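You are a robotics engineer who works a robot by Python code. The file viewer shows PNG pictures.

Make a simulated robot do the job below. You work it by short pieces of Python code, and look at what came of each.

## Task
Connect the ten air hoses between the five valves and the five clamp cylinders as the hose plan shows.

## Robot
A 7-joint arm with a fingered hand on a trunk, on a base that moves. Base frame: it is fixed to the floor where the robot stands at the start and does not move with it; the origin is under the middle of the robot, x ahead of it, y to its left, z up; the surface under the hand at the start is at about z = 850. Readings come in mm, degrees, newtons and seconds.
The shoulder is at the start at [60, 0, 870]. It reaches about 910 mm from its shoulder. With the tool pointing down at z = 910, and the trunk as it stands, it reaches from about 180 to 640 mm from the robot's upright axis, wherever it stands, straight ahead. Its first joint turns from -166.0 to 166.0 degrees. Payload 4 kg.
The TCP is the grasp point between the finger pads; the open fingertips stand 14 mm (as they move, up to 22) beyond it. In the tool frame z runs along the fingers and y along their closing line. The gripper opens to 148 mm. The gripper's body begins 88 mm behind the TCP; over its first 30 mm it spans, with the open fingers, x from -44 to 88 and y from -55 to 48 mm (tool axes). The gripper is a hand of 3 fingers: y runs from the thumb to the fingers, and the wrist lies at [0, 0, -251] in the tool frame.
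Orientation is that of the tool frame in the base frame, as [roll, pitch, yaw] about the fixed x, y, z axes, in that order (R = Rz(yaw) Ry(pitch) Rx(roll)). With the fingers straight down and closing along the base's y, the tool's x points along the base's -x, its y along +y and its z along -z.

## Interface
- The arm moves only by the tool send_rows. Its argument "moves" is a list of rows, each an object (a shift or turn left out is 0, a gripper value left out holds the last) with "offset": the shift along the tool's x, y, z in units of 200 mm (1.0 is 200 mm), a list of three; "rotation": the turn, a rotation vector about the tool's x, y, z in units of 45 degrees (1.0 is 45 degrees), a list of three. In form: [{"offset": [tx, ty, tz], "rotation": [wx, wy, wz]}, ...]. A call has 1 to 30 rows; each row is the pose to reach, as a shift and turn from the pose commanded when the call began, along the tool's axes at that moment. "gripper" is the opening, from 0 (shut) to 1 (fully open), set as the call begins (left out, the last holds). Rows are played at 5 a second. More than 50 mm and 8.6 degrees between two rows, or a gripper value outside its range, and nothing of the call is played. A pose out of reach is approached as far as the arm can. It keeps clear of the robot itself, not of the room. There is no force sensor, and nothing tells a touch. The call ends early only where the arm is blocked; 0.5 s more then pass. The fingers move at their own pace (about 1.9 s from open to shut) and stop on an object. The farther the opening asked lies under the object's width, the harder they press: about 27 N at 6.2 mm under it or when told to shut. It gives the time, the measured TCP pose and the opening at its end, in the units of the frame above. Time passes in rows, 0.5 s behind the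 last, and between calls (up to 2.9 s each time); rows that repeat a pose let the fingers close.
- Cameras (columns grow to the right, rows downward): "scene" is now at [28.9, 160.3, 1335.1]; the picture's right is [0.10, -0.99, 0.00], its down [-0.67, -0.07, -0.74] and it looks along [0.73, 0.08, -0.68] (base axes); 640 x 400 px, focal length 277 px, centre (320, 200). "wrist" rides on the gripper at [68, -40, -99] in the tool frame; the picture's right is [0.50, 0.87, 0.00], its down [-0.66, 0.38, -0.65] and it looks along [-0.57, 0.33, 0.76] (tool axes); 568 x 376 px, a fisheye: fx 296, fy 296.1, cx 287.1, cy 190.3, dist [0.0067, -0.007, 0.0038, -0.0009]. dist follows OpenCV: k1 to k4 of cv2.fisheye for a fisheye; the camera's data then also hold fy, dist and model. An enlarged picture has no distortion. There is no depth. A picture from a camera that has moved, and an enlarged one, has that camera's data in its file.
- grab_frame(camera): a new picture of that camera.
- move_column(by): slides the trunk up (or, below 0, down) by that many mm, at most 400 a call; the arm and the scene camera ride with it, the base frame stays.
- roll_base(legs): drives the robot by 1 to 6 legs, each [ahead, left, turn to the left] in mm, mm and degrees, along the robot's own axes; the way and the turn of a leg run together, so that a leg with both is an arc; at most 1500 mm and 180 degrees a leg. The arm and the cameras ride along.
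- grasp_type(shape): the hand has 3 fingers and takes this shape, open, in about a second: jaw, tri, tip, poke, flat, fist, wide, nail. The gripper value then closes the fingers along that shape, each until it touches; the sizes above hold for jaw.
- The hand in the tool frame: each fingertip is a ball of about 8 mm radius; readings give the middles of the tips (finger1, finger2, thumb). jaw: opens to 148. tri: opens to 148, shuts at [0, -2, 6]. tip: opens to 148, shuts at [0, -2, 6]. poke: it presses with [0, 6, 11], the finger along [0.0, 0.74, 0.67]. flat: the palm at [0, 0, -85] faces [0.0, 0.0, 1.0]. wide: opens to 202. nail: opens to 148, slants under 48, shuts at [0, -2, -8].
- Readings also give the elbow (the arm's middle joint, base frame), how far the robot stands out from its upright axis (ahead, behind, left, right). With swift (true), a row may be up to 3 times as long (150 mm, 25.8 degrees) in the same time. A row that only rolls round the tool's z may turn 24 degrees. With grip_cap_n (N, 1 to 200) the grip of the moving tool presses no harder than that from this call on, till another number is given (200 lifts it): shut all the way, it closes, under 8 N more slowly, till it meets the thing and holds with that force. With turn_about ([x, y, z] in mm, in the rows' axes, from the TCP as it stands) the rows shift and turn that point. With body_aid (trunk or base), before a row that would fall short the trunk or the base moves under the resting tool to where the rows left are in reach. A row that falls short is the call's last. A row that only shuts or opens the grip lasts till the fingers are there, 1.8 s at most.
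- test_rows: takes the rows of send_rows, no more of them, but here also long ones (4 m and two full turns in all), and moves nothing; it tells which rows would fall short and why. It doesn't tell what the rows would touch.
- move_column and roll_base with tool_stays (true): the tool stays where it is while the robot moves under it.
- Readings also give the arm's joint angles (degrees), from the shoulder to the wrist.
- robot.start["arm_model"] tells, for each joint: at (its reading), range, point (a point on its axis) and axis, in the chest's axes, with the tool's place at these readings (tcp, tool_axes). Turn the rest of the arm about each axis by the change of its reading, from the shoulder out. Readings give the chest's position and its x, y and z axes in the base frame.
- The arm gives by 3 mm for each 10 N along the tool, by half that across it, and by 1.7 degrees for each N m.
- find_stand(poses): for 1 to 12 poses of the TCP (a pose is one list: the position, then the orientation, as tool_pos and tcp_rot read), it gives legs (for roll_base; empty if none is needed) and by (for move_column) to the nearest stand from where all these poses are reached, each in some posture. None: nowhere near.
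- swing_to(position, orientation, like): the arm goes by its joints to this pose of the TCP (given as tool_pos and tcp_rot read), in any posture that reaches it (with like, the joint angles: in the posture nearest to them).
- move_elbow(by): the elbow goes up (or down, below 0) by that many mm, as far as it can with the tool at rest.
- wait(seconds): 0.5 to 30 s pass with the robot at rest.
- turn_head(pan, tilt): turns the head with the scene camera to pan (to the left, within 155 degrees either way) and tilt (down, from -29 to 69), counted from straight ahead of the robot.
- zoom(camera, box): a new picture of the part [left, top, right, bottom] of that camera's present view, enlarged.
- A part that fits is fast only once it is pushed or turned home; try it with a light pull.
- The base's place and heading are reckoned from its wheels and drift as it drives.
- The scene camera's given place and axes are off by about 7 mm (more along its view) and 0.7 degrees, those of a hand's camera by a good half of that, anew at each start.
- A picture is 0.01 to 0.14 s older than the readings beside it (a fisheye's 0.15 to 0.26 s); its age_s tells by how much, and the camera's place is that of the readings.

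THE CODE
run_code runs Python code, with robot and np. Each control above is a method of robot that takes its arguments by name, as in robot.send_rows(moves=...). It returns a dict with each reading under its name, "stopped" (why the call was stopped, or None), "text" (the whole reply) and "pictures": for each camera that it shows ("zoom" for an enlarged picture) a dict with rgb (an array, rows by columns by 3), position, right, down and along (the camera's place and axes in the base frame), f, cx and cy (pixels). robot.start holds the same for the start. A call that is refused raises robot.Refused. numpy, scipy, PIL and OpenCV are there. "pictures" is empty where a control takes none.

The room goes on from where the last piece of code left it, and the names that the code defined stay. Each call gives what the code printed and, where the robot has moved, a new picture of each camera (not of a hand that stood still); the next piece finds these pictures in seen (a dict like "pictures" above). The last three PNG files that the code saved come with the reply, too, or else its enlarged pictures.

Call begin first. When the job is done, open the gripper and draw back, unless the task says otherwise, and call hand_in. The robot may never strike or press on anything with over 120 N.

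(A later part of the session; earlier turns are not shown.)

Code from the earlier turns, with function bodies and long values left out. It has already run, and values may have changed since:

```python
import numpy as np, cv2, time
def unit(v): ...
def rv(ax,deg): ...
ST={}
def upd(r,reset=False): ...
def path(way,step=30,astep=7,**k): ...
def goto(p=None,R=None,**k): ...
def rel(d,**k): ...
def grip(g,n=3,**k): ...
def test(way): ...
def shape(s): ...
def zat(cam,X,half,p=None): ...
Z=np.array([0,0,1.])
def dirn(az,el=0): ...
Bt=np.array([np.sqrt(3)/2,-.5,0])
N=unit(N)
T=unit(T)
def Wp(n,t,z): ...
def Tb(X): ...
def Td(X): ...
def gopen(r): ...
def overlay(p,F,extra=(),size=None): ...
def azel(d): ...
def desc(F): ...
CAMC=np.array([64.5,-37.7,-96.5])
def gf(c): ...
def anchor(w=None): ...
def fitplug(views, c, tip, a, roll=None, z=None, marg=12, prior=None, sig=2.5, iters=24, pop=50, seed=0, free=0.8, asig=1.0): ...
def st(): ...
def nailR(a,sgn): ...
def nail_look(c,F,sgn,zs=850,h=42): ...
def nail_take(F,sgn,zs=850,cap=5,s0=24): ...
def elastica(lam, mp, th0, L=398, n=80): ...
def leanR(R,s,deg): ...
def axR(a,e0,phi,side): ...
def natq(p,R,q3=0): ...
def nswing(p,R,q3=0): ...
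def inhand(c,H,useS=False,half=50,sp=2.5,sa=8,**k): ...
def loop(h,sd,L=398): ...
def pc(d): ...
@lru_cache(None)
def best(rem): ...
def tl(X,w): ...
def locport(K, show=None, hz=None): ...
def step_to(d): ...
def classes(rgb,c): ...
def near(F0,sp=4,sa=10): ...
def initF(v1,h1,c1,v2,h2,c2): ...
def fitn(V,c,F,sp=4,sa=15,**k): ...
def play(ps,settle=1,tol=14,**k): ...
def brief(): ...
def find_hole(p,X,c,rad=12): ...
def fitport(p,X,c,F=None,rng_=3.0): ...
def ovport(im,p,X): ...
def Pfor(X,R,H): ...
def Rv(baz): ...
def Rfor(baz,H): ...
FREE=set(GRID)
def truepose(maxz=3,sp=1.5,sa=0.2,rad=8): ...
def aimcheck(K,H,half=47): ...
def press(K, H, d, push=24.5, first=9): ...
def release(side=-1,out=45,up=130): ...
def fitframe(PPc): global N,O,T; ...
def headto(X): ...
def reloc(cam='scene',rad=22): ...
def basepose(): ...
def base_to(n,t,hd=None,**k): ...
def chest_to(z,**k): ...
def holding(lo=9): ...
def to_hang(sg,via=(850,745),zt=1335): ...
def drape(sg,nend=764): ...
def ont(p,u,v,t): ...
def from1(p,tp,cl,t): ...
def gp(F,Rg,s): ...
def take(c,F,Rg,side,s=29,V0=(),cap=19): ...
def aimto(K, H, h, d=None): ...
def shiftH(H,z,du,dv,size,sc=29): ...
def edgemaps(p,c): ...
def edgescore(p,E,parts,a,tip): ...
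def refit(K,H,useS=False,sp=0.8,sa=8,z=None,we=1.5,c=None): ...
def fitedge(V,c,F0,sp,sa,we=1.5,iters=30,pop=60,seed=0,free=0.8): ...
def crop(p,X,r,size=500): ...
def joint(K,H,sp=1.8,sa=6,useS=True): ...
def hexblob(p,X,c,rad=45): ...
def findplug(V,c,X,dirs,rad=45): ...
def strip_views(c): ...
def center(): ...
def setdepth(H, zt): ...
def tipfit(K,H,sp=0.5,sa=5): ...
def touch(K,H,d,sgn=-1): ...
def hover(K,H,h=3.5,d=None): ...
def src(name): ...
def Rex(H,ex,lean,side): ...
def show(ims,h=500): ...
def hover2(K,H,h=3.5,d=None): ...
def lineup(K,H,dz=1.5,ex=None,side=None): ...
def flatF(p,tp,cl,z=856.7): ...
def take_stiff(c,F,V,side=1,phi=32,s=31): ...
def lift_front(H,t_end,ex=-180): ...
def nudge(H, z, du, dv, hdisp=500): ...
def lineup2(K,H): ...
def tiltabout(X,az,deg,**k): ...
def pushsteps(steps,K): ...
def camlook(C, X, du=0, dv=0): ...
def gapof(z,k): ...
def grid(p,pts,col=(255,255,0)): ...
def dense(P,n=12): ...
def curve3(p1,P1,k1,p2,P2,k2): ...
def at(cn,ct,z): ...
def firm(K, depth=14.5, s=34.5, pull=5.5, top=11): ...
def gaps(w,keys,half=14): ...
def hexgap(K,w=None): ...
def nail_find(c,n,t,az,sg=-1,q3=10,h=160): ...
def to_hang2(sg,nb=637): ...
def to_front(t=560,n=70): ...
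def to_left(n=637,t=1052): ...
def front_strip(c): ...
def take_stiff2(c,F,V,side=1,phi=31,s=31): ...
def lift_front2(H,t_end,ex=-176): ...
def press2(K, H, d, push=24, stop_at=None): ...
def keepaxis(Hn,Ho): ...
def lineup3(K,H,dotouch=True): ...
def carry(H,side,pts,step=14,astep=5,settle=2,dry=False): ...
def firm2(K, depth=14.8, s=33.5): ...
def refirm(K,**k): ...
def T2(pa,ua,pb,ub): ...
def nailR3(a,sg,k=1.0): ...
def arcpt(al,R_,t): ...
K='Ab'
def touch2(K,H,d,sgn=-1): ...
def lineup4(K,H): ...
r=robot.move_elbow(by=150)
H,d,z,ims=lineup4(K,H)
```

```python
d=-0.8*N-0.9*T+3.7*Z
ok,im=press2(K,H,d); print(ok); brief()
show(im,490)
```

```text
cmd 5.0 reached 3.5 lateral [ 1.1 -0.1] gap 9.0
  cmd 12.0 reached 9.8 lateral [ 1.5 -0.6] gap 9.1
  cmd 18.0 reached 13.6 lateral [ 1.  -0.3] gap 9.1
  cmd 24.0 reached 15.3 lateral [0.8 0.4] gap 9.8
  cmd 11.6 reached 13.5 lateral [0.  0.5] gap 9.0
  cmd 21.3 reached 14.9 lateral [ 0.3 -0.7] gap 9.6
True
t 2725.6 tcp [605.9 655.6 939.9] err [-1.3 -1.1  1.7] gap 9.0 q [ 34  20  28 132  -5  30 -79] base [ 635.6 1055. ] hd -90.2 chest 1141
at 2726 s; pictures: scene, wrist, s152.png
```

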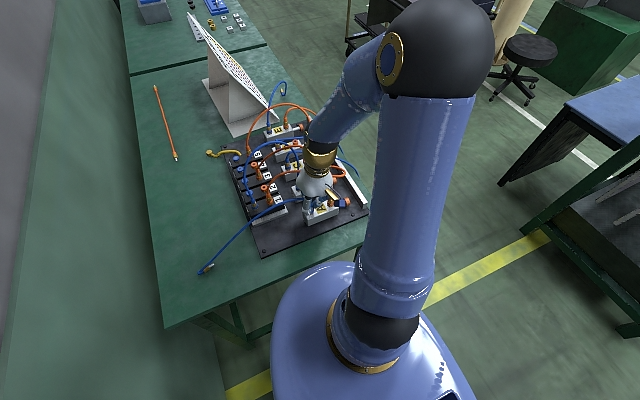

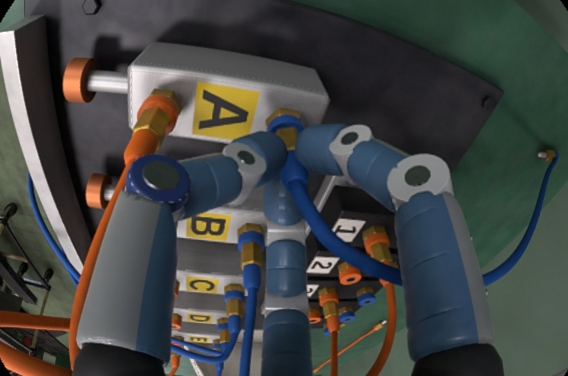

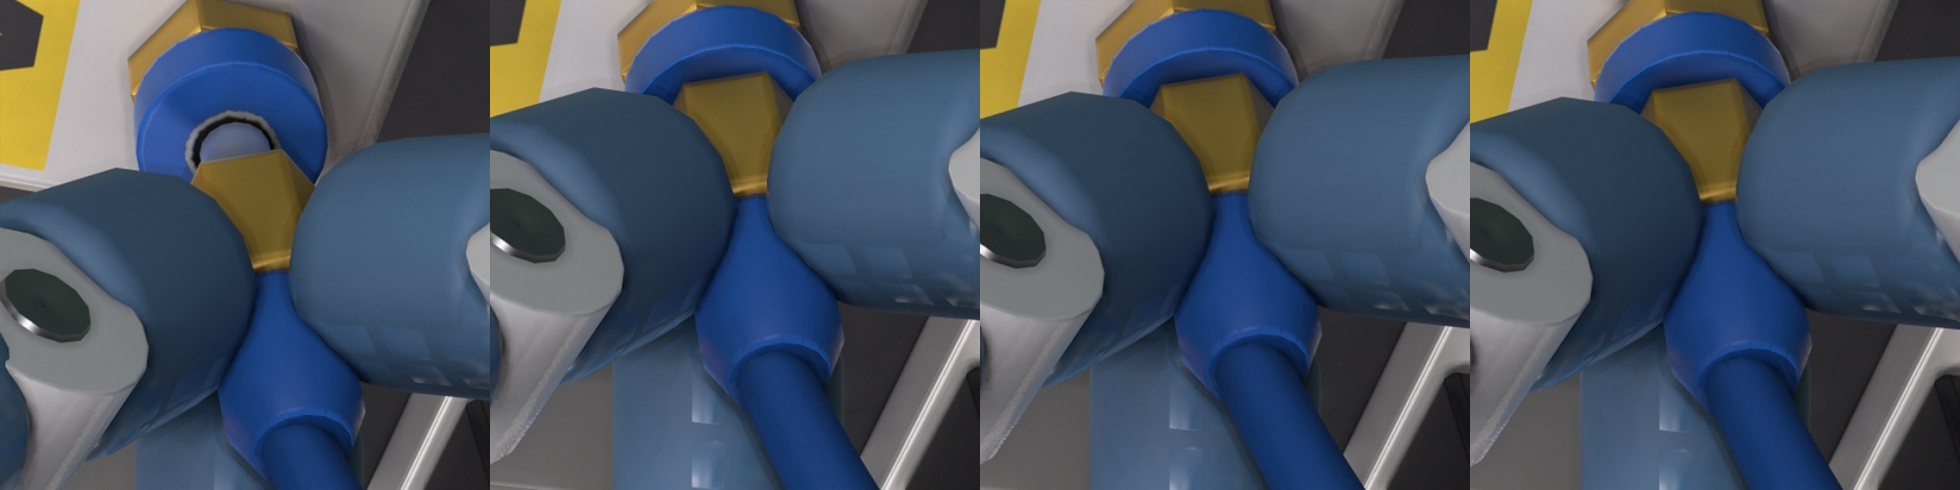

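```python
grip(gopen(21),4); p=Tb(ST['cp']); R=ST['cR']
path([(Wp(p[0],p[1]+2,p[2]+25),R),(Wp(p[0]-4,p[1]+14,p[2]+70),R),(Wp(p[0],p[1]+50,p[2]+160),R),(Wp(640,720,1250),Rv(100))],step=12); FREE.discard(K); brief()
a=headto(Wp(700,600,916)); z=zat('scene',Wp(640,600,950),75,a); show([a,z],600); print(sorted(FREE))
```

```text
t 2733.8 tcp [ 638.   719.6 1250.3] err [-2.  -0.4  0.3] gap 26.2 q [ 42 -18  32 107  10  89 -82] base [ 635.6 1055. ] hd -90.2 chest 1141 
['2b', '2o', '3b', '4b', '4o', '5b', 'Do']
at 2735 s; pictures: scene, wrist, s153.png
```

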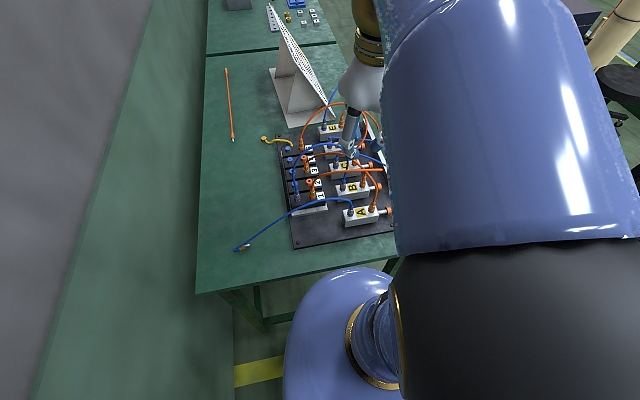

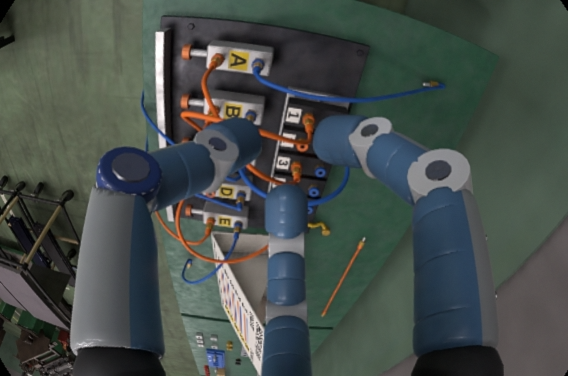

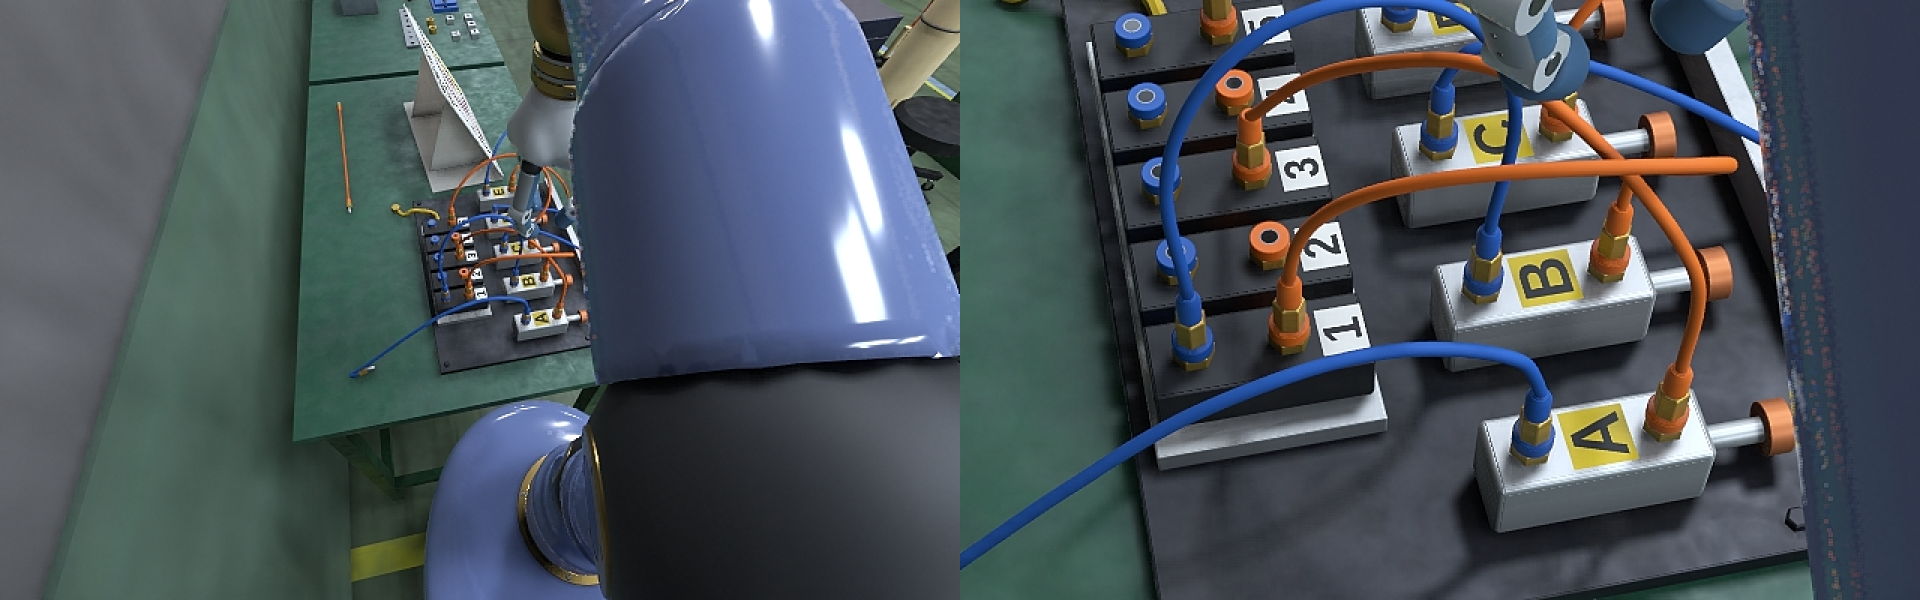

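```python
goto(Wp(640,700,1300),Rv(60),step=25)
base_to(835,1034,-90); p=reloc(); brief()
def Rrake(pitch,az=-90):
    z=dirn(az,-(90-pitch)); y=unit(np.cross(np.cross(z,-Z),z)); return np.c_[np.cross(y,z),y,z]
Rk=Rrake(40); print(Td(Rk[:,1]),Td(Rk[:,2]),azel(Rk@Bt))
for P in (Wp(942,230,960),Wp(942,180,867),Wp(935,370,867)):
    print(natq(P,Rk,10))
```

```text
t 2738.9 tcp [ 838.3  677.8 1299. ] err [0. 0. 0.] gap 26.1 q [ 52 -15  40  94  10  98 -41] base [ 832.1 1031.6] hd -90.4 chest 1140 
no ports seen
t 2738.9 tcp [ 838.3  677.8 1299. ] err [0. 0. 0.] gap 26.1 q [ 52 -15  40  94  10  98 -41] base [ 832.1 1031.6] hd -90.4 chest 1140 
[-0.   0.8 -0.6] [ 0.  -0.6 -0.8] [-156.1   18.7]
(array([  -9.5,   56.2,    2.5,   66.9,  -26.6,   19.2, -147.9]), np.float64(0.00679748272877377))
(array([  -8.8,   77.7,    3.9,   40. ,  -22.3,   24. , -154.7]), np.float64(0.02389536380160357))
(array([-12. ,  49. ,   1.6, 105. ,  34.6, -16.2, 155.5]), np.float64(0.017668780196285667))
at 2740 s; pictures: scene, wrist, 3762_zoom.png, 3763_zoom.png, 3764_zoom.png
```

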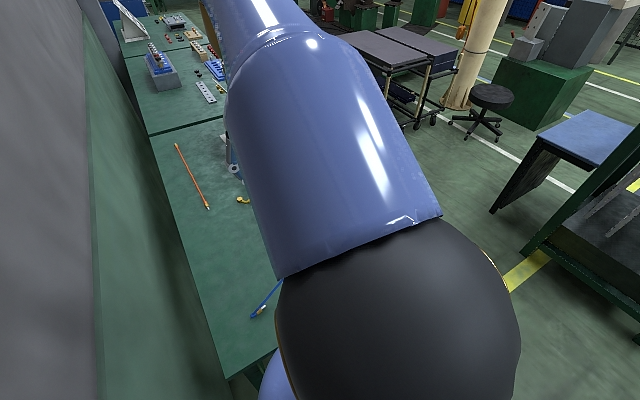

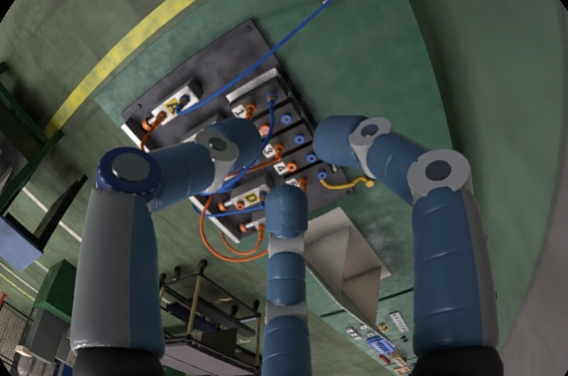

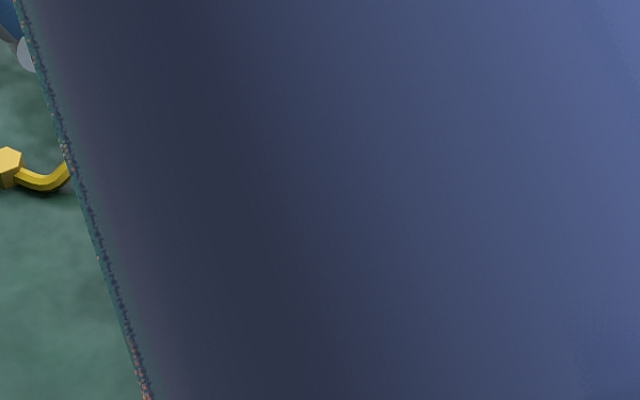

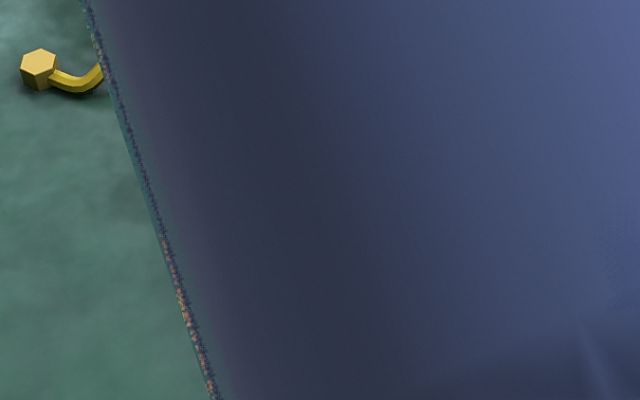

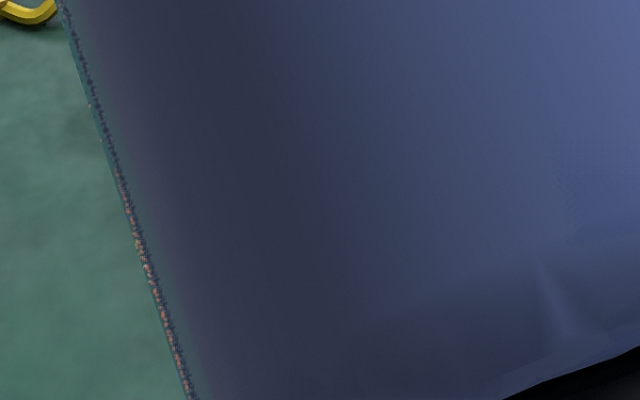

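```python
Rk=Rrake(35); grip(gopen(22),2,grip_cap_n=5)
path([(Wp(900,620,1280),Rv(130)),(Wp(920,500,1150),Rv(200))],step=30)
nswing(Wp(925,270,990),Rk,q3=5)
goto(Wp(925,245,935),Rk,settle=2)
F=dict(tip=Wp(940,243,856.7),a=dirn(-88)); X=F['tip']+23*F['a']
w=anchor(); z=zat('wrist',X,60,w); F=fitplug([z],'o',F['tip'],F['a'],z=856.7,sig=5); print(desc(F)); brief(); show([overlay(z,F),w],550)
```

```text
like [  -5.9   48.     6.3   74.9  -23.7   24.1 -152.8] 0.0
t 2747.1 tcp [925.  269.9 990.1] err [0. 0. 0.] gap 28.6 q [  -4   48    9   75  -27   25 -151] base [ 831.9 1031.6] hd -90.4 chest 1140 
tip [941.9 246.1 856.7] hosedir az,el [-87.3   0. ] score 393
t 2748.5 tcp [925.1 246.3 934.9] err [-0.5  0.1  0.1] gap 28.6 q [  -5   57    8   68  -29   22 -150] base [ 831.9 1031.6] hd -90.4 chest 1140
at 2749 s; pictures: scene, wrist, s154.png
```

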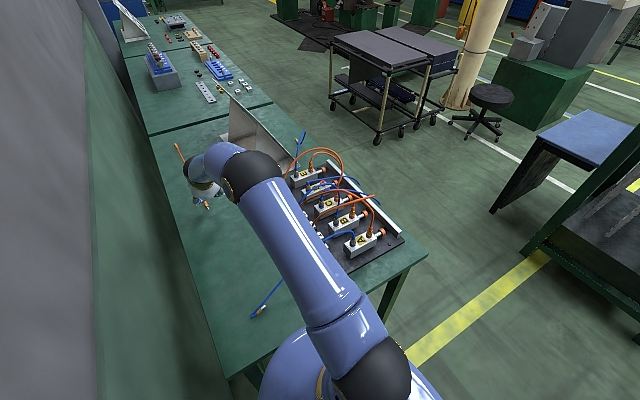

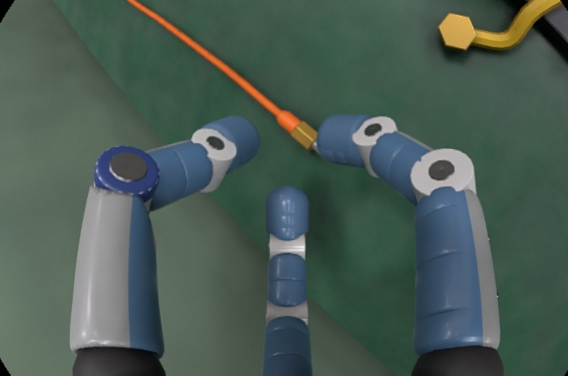

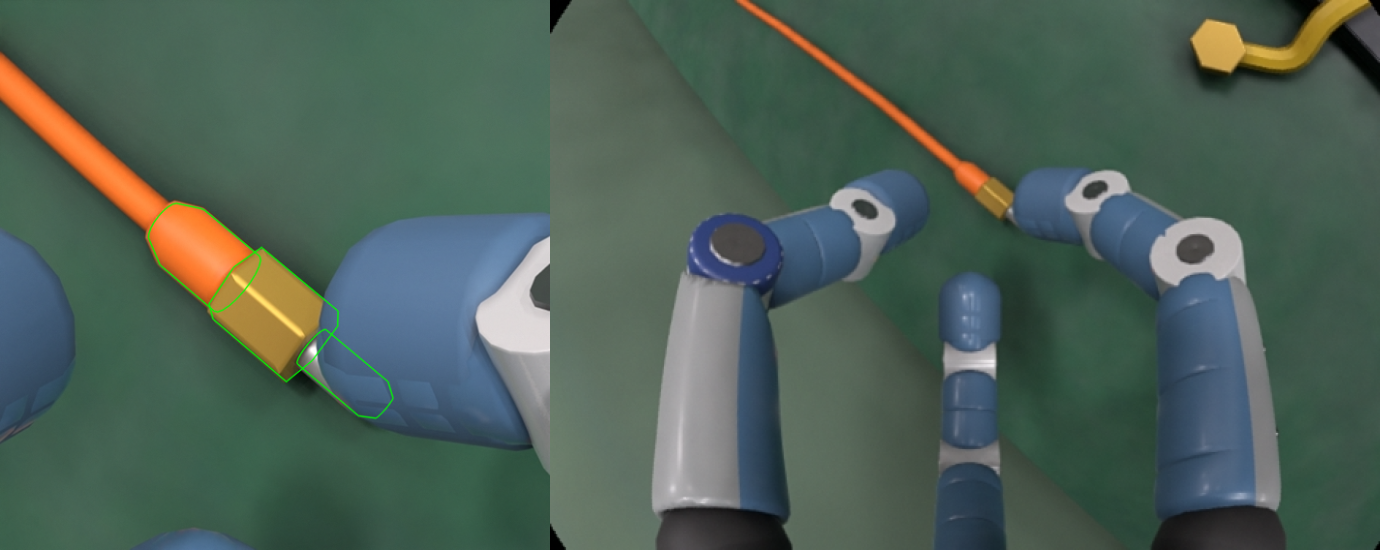

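```python
P=F['tip']+62*F['a']; P[2]=0
Rk=Rrake(35,-87.3)
goto(P+900*Z,Rk,step=15,settle=2); anchor()
goto(P+870*Z,Rk,step=6,settle=2); w=st(); i0=zat('wrist',P+857*Z,60,w)
grip(gopen(12.5),5,grip_cap_n=5); goto(P+867.5*Z,Rk,step=2,settle=2); w=st(); i1=zat('wrist',P+857*Z,60,w)
goto(P+867.5*Z-40*F['a'],Rk,step=8,settle=2); w=st(); i2=zat('wrist',P+857*Z-40*F['a'],60,w)
show([i0,i1,i2],500)
```

```text
gap 28.6 r [22.2 22.2 21.6] z [5.7 6.8 6.2] tcp [947.4 183.8 871.4] err [ 2.6 -0.4  1.4]
gap 10.7 r [12.9 12.3 13.2] z [5.3 5.1 6.3] tcp [947.7 183.7 868.6] err [ 2.9 -0.5  1.1]
gap 10.3 r [12.9 12.3 13.2] z [5.3 5.1 6.3] tcp [946.1 224.9 867.8] err [3.1 0.7 0.3]
at 2756 s; pictures: scene, wrist, s155.png
```

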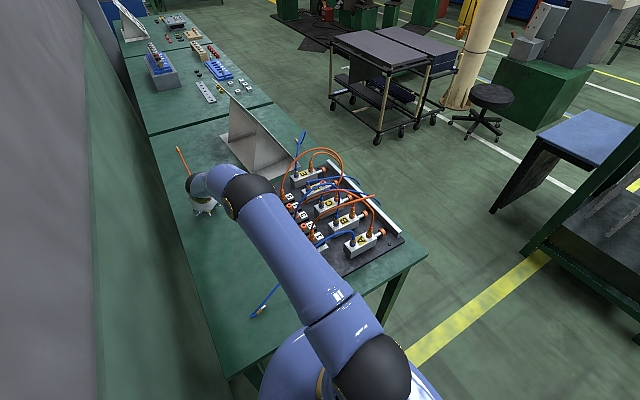

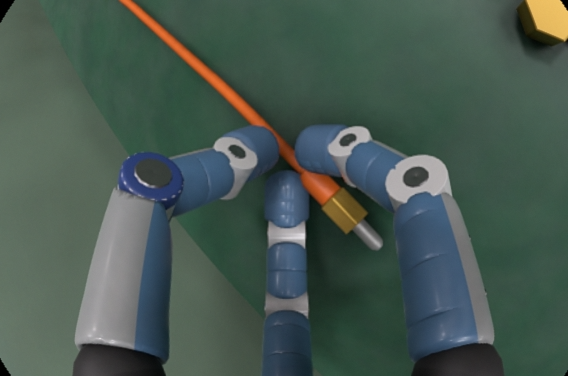

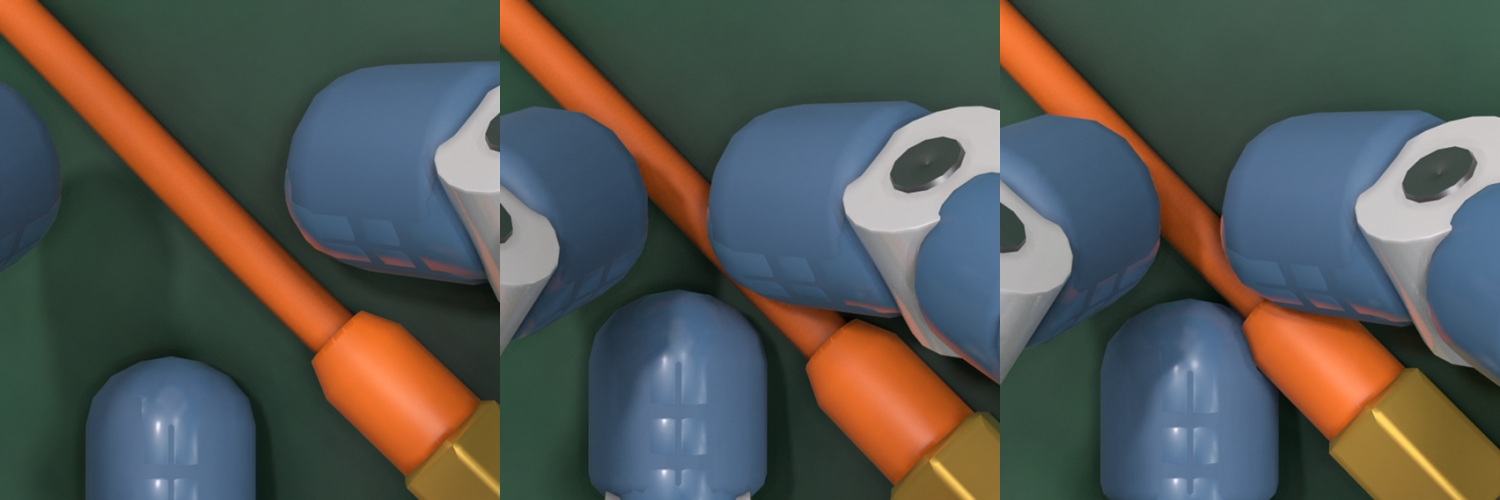

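```python
way=[(Wp(930,300,867.3),Rrake(24,-87)),(Wp(905,385,866.8),Rrake(14,-84))]
path(way,step=10,astep=3,settle=2); st()
grip(gopen(22),4); rel([0,0,70],step=15); brief()
F=dict(tip=Wp(897,436,856.7),a=dirn(-80)); sg=-1; Rn=nailR(F['a'],sg); X=F['tip']+23*F['a']
shape('nail'); grip(gopen(22),grip_cap_n=5)
goto(X+110*Z+22*Rn@Bt,Rn,settle=2)
w=anchor(); z=zat('wrist',X,60,w); F=fitplug([z],'o',F['tip'],F['a'],z=856.7,sig=6); print(desc(F)); i0=overlay(z,F); show([i0,w],500)
```

```text
gap 10.8 r [14.4 12.  13.2] z [4.5 6.4 6.3] tcp [906.9 385.6 869.8] err [1.9 0.6 3. ]
t 2763.2 tcp [907.6 386.3 939.6] err [2.6 1.3 2.8] gap 29.4 q [   6   45   21   87  -25   38 -161] base [ 831.9 1031.6] hd -90.4 chest 1141 
tip [901.1 437.  856.7] hosedir az,el [-83.4   0. ] score 549
at 2769 s; pictures: scene, wrist, s156.png
```

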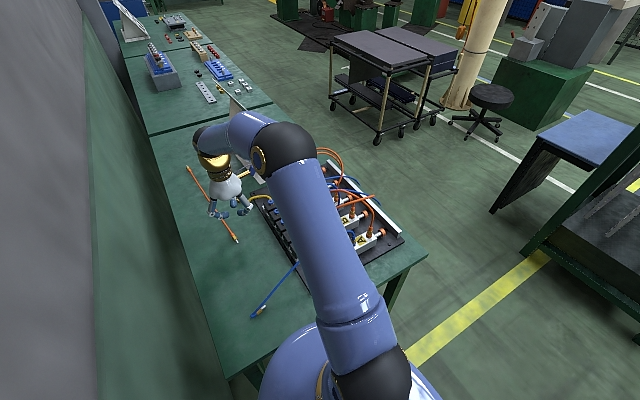

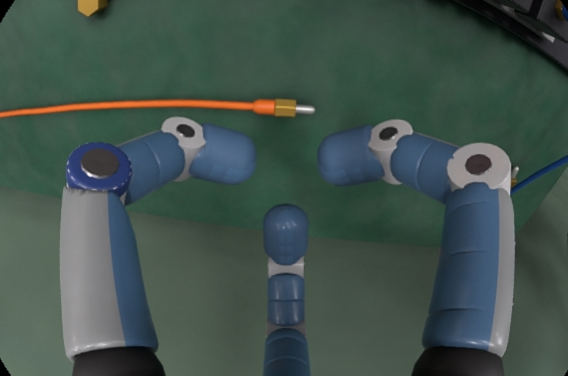

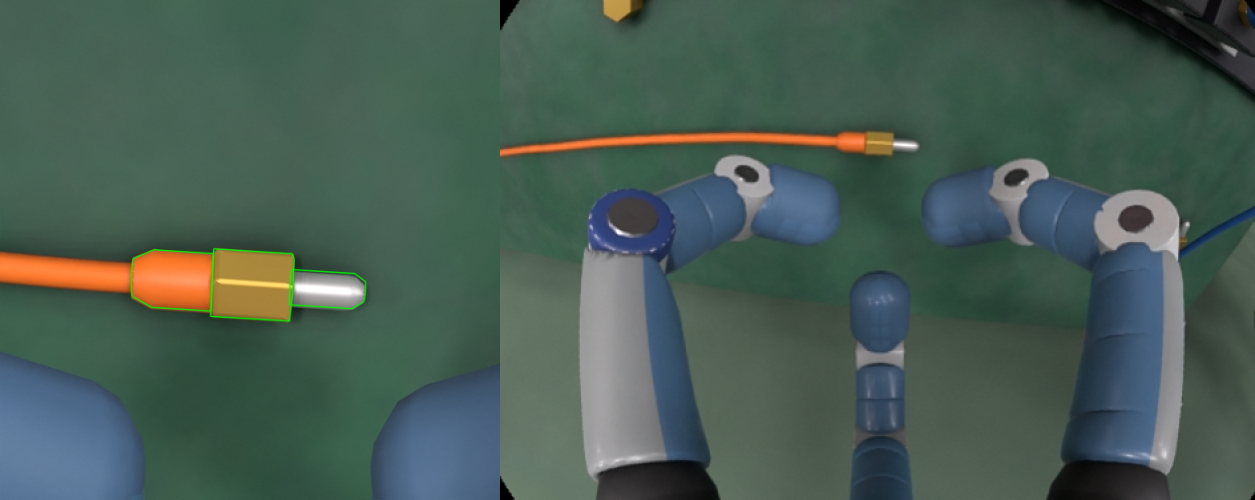

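```python
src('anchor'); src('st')
F,im0=nail_look('o',F,sg,h=50)
ok,im=nail_take(F,sg); print(ok); holding(); grip(0,3,grip_cap_n=9); brief(); show([im0,im],500)
```

```text
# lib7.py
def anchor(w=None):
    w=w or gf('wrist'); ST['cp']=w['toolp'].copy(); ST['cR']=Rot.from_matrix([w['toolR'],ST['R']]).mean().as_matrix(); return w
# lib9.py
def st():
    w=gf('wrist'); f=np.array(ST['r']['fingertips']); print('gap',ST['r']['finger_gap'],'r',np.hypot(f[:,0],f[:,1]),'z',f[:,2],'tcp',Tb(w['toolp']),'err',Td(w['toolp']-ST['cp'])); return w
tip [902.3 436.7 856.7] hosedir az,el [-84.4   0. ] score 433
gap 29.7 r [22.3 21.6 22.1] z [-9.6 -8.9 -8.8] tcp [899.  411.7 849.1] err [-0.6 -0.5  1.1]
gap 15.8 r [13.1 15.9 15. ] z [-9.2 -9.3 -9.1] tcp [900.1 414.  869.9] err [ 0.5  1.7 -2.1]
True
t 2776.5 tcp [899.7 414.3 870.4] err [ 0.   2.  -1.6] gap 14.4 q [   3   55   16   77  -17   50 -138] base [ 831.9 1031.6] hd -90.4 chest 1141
at 2777 s; pictures: scene, wrist, s157.png
```

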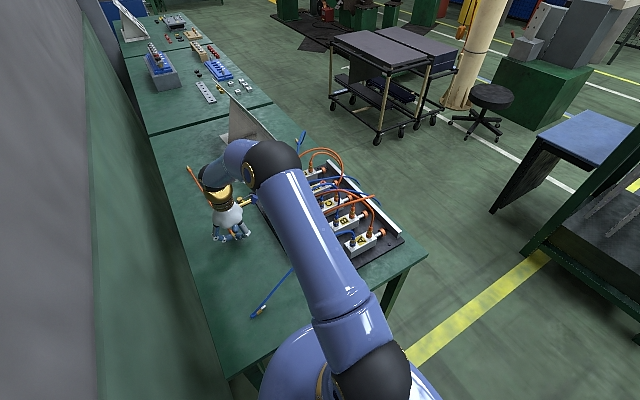

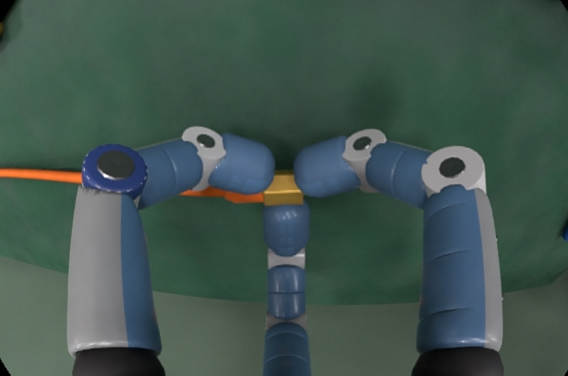

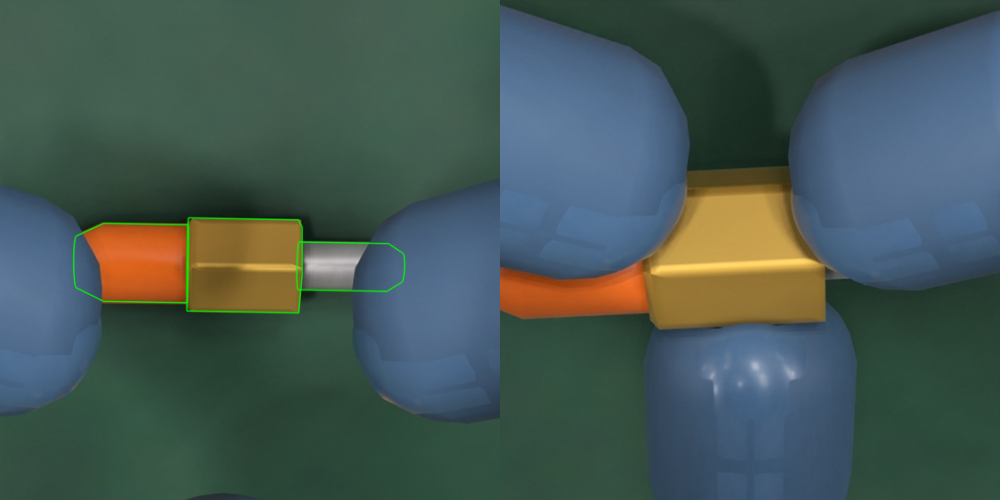

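```python
Rs=nailR(dirn(180),sg); R=ST['cR']
way=[(Wp(900,450,960),R),(Wp(905,500,1100),R),(Wp(940,590,1340),R),(Wp(965,690,1350),rv(Z,-40)@R),(Wp(960,750,1350),Rs)]
print(test(way))
t_=test(way)
if t_.startswith('every'):
    path(way,step=18,astep=5,settle=2); holding(); brief()
    a=headto(Wp(850,720,950)); show([a,gf('wrist')],550)
```

```text
every row is in reach
fingertips at the last pose, as now bent (base frame): [[729.0, 989.0, 1359.0], [724.0, 964.0, 1359.0], [706.0, 984.0, 1359.0]]
t 2788.1 tcp [ 957.2  751.4 1349.6] err [-2.8  1.4 -0.4] gap 14.4 q [ 10 -17  27  88   8 107 -42] base [ 831.9 1031.6] hd -90.4 chest 1141
at 2792 s; pictures: scene, wrist, s158.png
```

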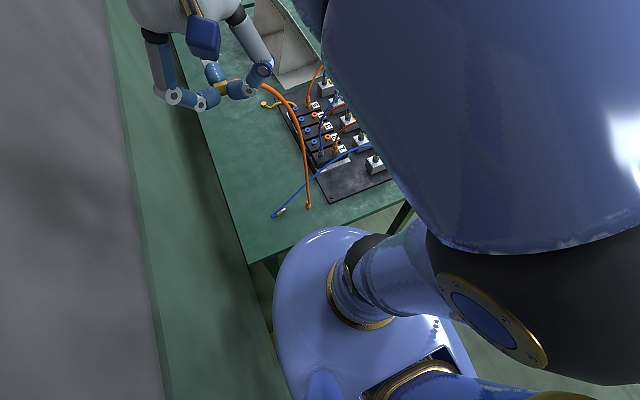

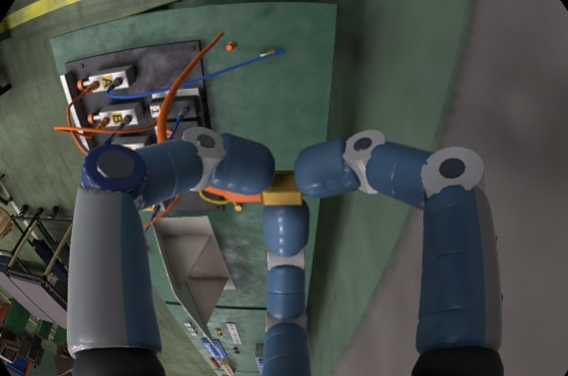

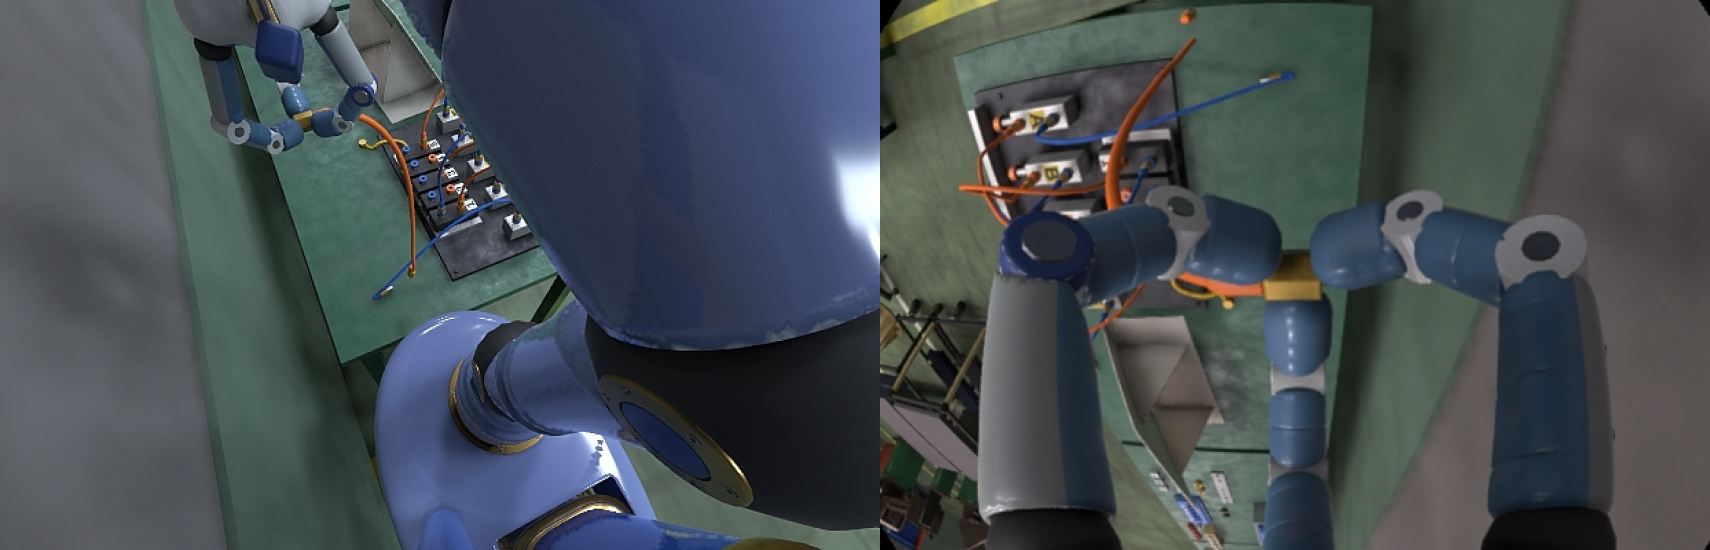

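```python
robot.wait(seconds=2); base_to(637,1052); holding(); p=Tb(ST['cp'])
path([(Wp(p[0]-20,760,1340),Rs),(Wp(430,755,1335),Rs),(Wp(415,742,1260),Rs)],step=20,astep=5,settle=3); holding(); brief()
robot.wait(seconds=3); w=st(); show([w],500)
```

```text
t 2799.6 tcp [ 762.4  772.2 1349.5] err [0. 0. 0.] gap 14.4 q [ 10 -17  27  88   8 107 -42] base [ 638.1 1054.2] hd -90.8 chest 1141 
t 2805.0 tcp [ 413.   741.1 1260.9] err [-2.  -0.9  0.9] gap 14.4 q [  22   -4  -18   95   -1   89 -101] base [ 638.5 1054.2] hd -90.8 chest 1141 
gap 14.4 r [12.1 15.6 15. ] z [-8.9 -9.  -9.1] tcp [ 414.6  741.2 1260.8] err [-0.4 -0.8  0.8]
at 2810 s; pictures: scene, wrist, s159.png
```

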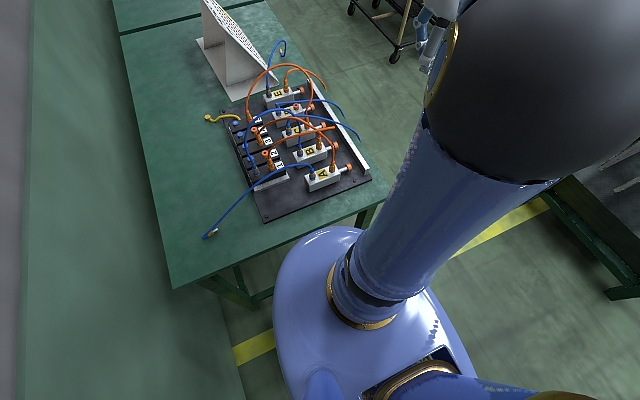

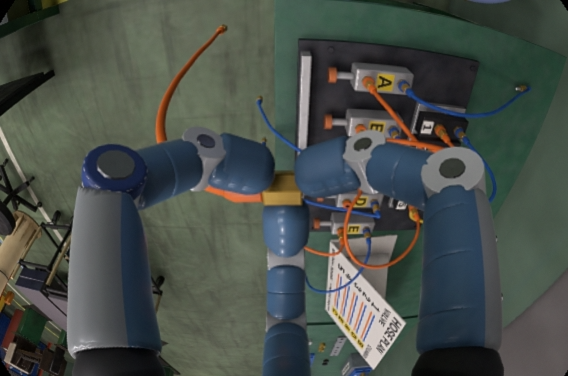

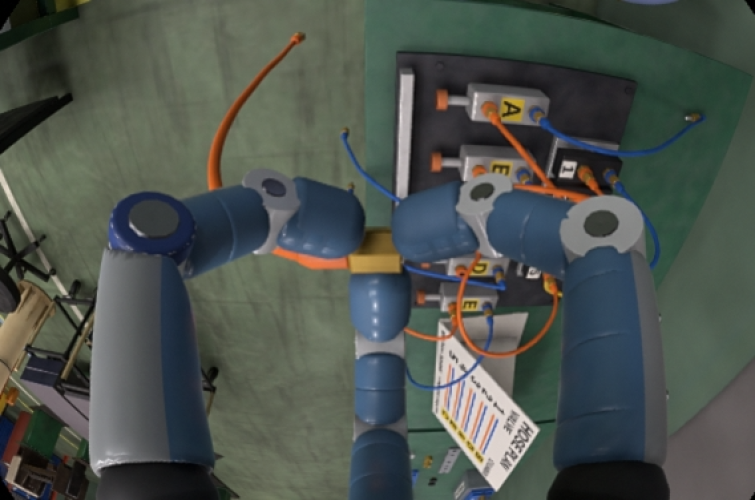

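```python
drape(sg); brief()
path([(Wp(740,760,1050),None),(Wp(660,730,1300),Rv(60))],step=25)
w=gf('wrist')
p=to_front(470,60); brief(); show([w,p],550)
```

```text
t 2824.0 tcp [762.7 742.2 913. ] err [-1.3  0.2  0. ] gap 31.7 q [ -9  17  20 143 -16  21 -19] base [ 638.5 1054.2] hd -90.8 chest 1141 
t 2829.2 tcp [ 658.3  806.9 1300.9] err [0. 0. 0.] gap 31.7 q [ 12 -16  12  98   4  97 -31] base [ 637.1 1127.2] hd -90.9 chest 1140 
t 2833.1 tcp [  74.5  809.3 1301.4] err [0. 0. 0.] gap 31.7 q [ 12 -16  12  98   4  97 -31] base [  60.  1131.6] hd -91.7 chest 1139 
t 2837.6 tcp [ 369.7 1155.5 1300.4] err [0. 0. 0.] gap 31.7 q [ 12 -16  12  98   4  97 -31] base [  48.3 1131.9] hd 0.1 chest 1141 
t 2846.6 tcp [ 365.4  519.7 1070.1] err [0. 0. 0.] gap 31.7 q [ 19 -13  14  91   3 102  -4] base [ 37.4 514.9] hd 1.3 chest 881 
no ports seen
t 2849.4 tcp [ 390.6  464.6 1068.8] err [0. 0. 0.] gap 31.7 q [ 19 -13  14  91   3 102  -4] base [ 62.9 471. ] hd -0.8 chest 880 
frame from 2 shift [6.3 6.7] turn 0.00 res 0.29
t 2849.4 tcp [ 384.3  457.9 1068.8] err [0. 0. 0.] gap 31.7 q [ 19 -13  14  91   3 102  -4] base [ 56.6 464.3] hd -0.8 chest 880
at 2850 s; pictures: scene, wrist, s160.png
```

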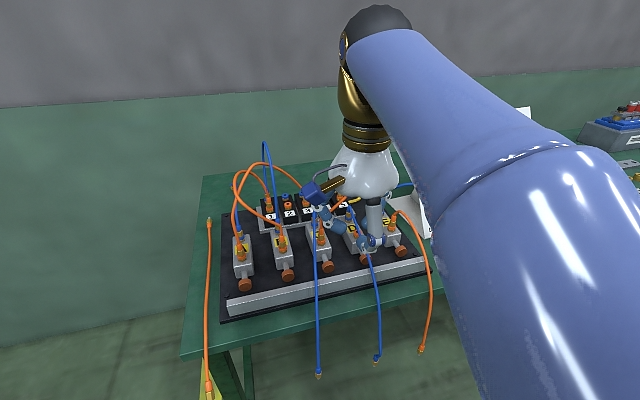

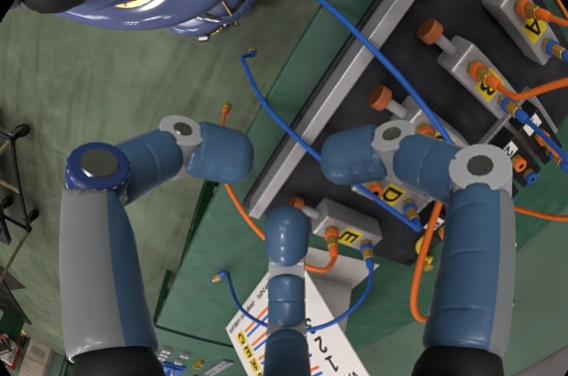

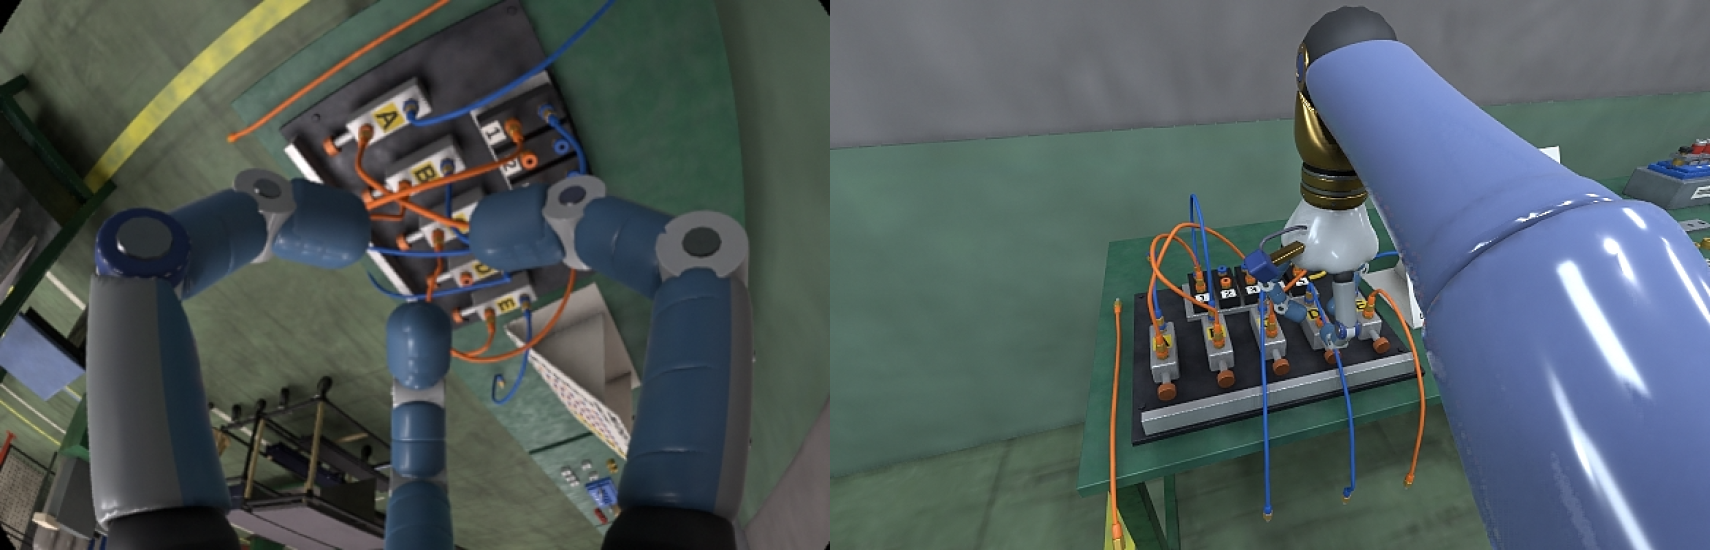

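```python
shape('jaw'); grip(gopen(9),3,grip_cap_n=8)
goto(Wp(380,290,1080),Rv(120)); p=reloc(); brief()
z=zat('scene',Wp(500,380,900),70,p); show([p,z],600)
```

```text
frame from 5 shift [ 0.8 -1.4] turn 0.79 res 0.24
t 2859.0 tcp [ 375.3  294.8 1079.9] err [-1.4 -0.4 -0.1] gap 0.0 q [ 27  -4  -5  81   0 104 -32] base [ 55.8 474.1] hd -1.6 chest 880
at 2860 s; pictures: scene, wrist, s161.png
```

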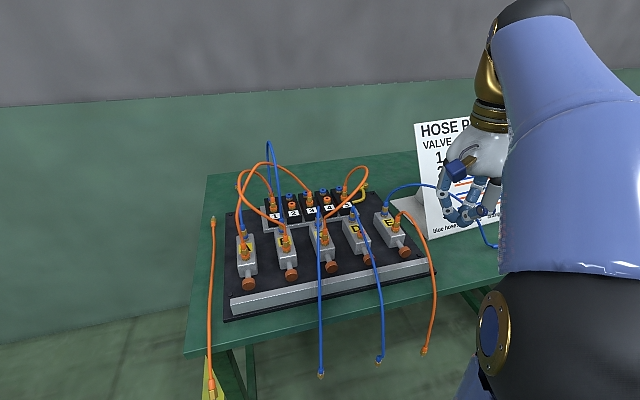

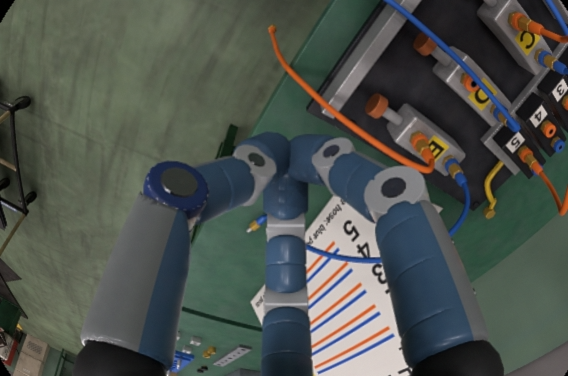

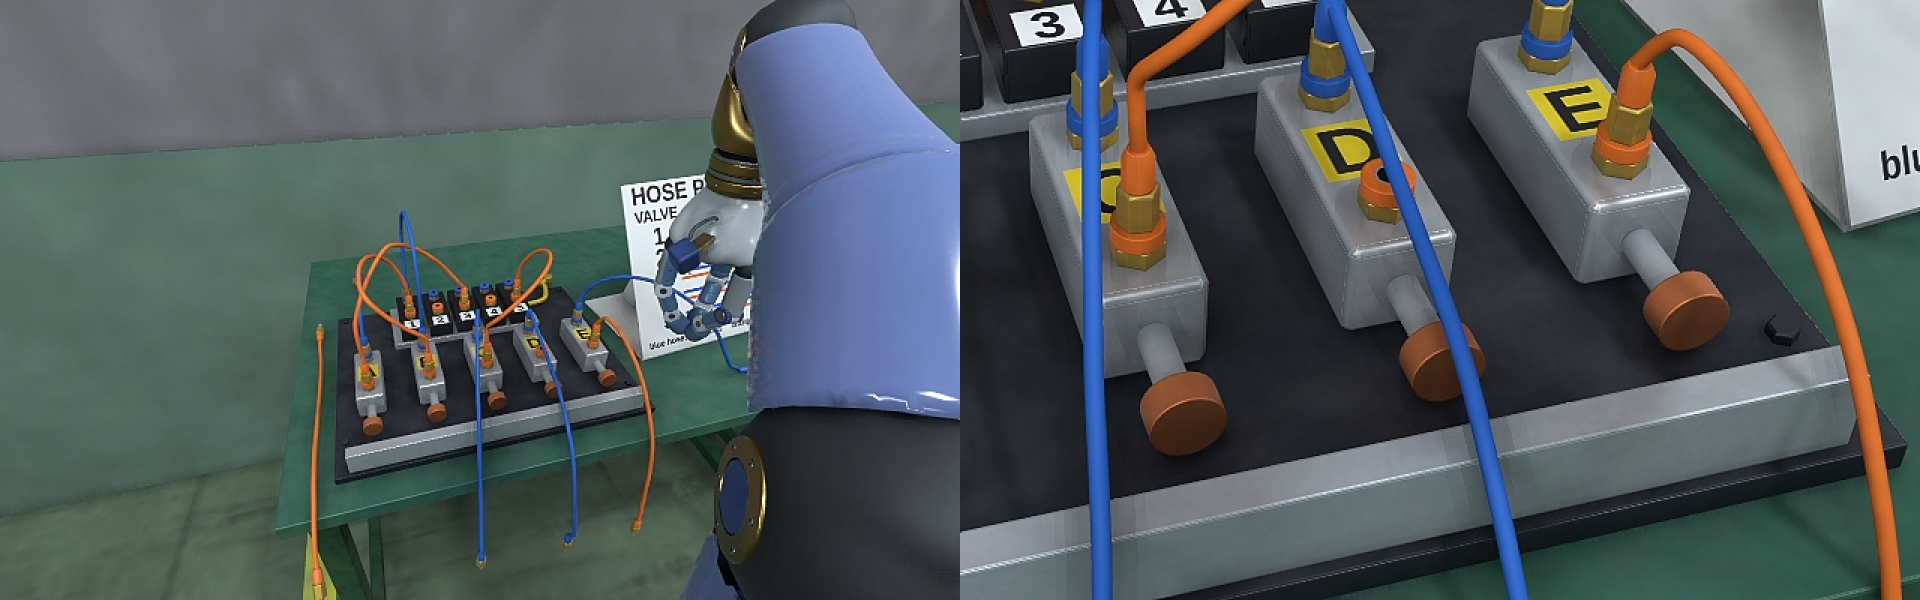

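```python
path([(Wp(330,400,1050),Rv(150)),(Wp(345,450,930),Rv(150)),(Wp(355,448,815),Rv(150))],step=20,settle=1)
i0=gf('wrist')
path([(Wp(355,330,815),Rv(150)),(Wp(365,255,815),Rv(150))],step=10,settle=3)
a=headto(Wp(480,380,900)); i1=gf('wrist'); show([i0,a,i1],450)
```

```text
at 2872 s; pictures: scene, wrist, s162.png
```

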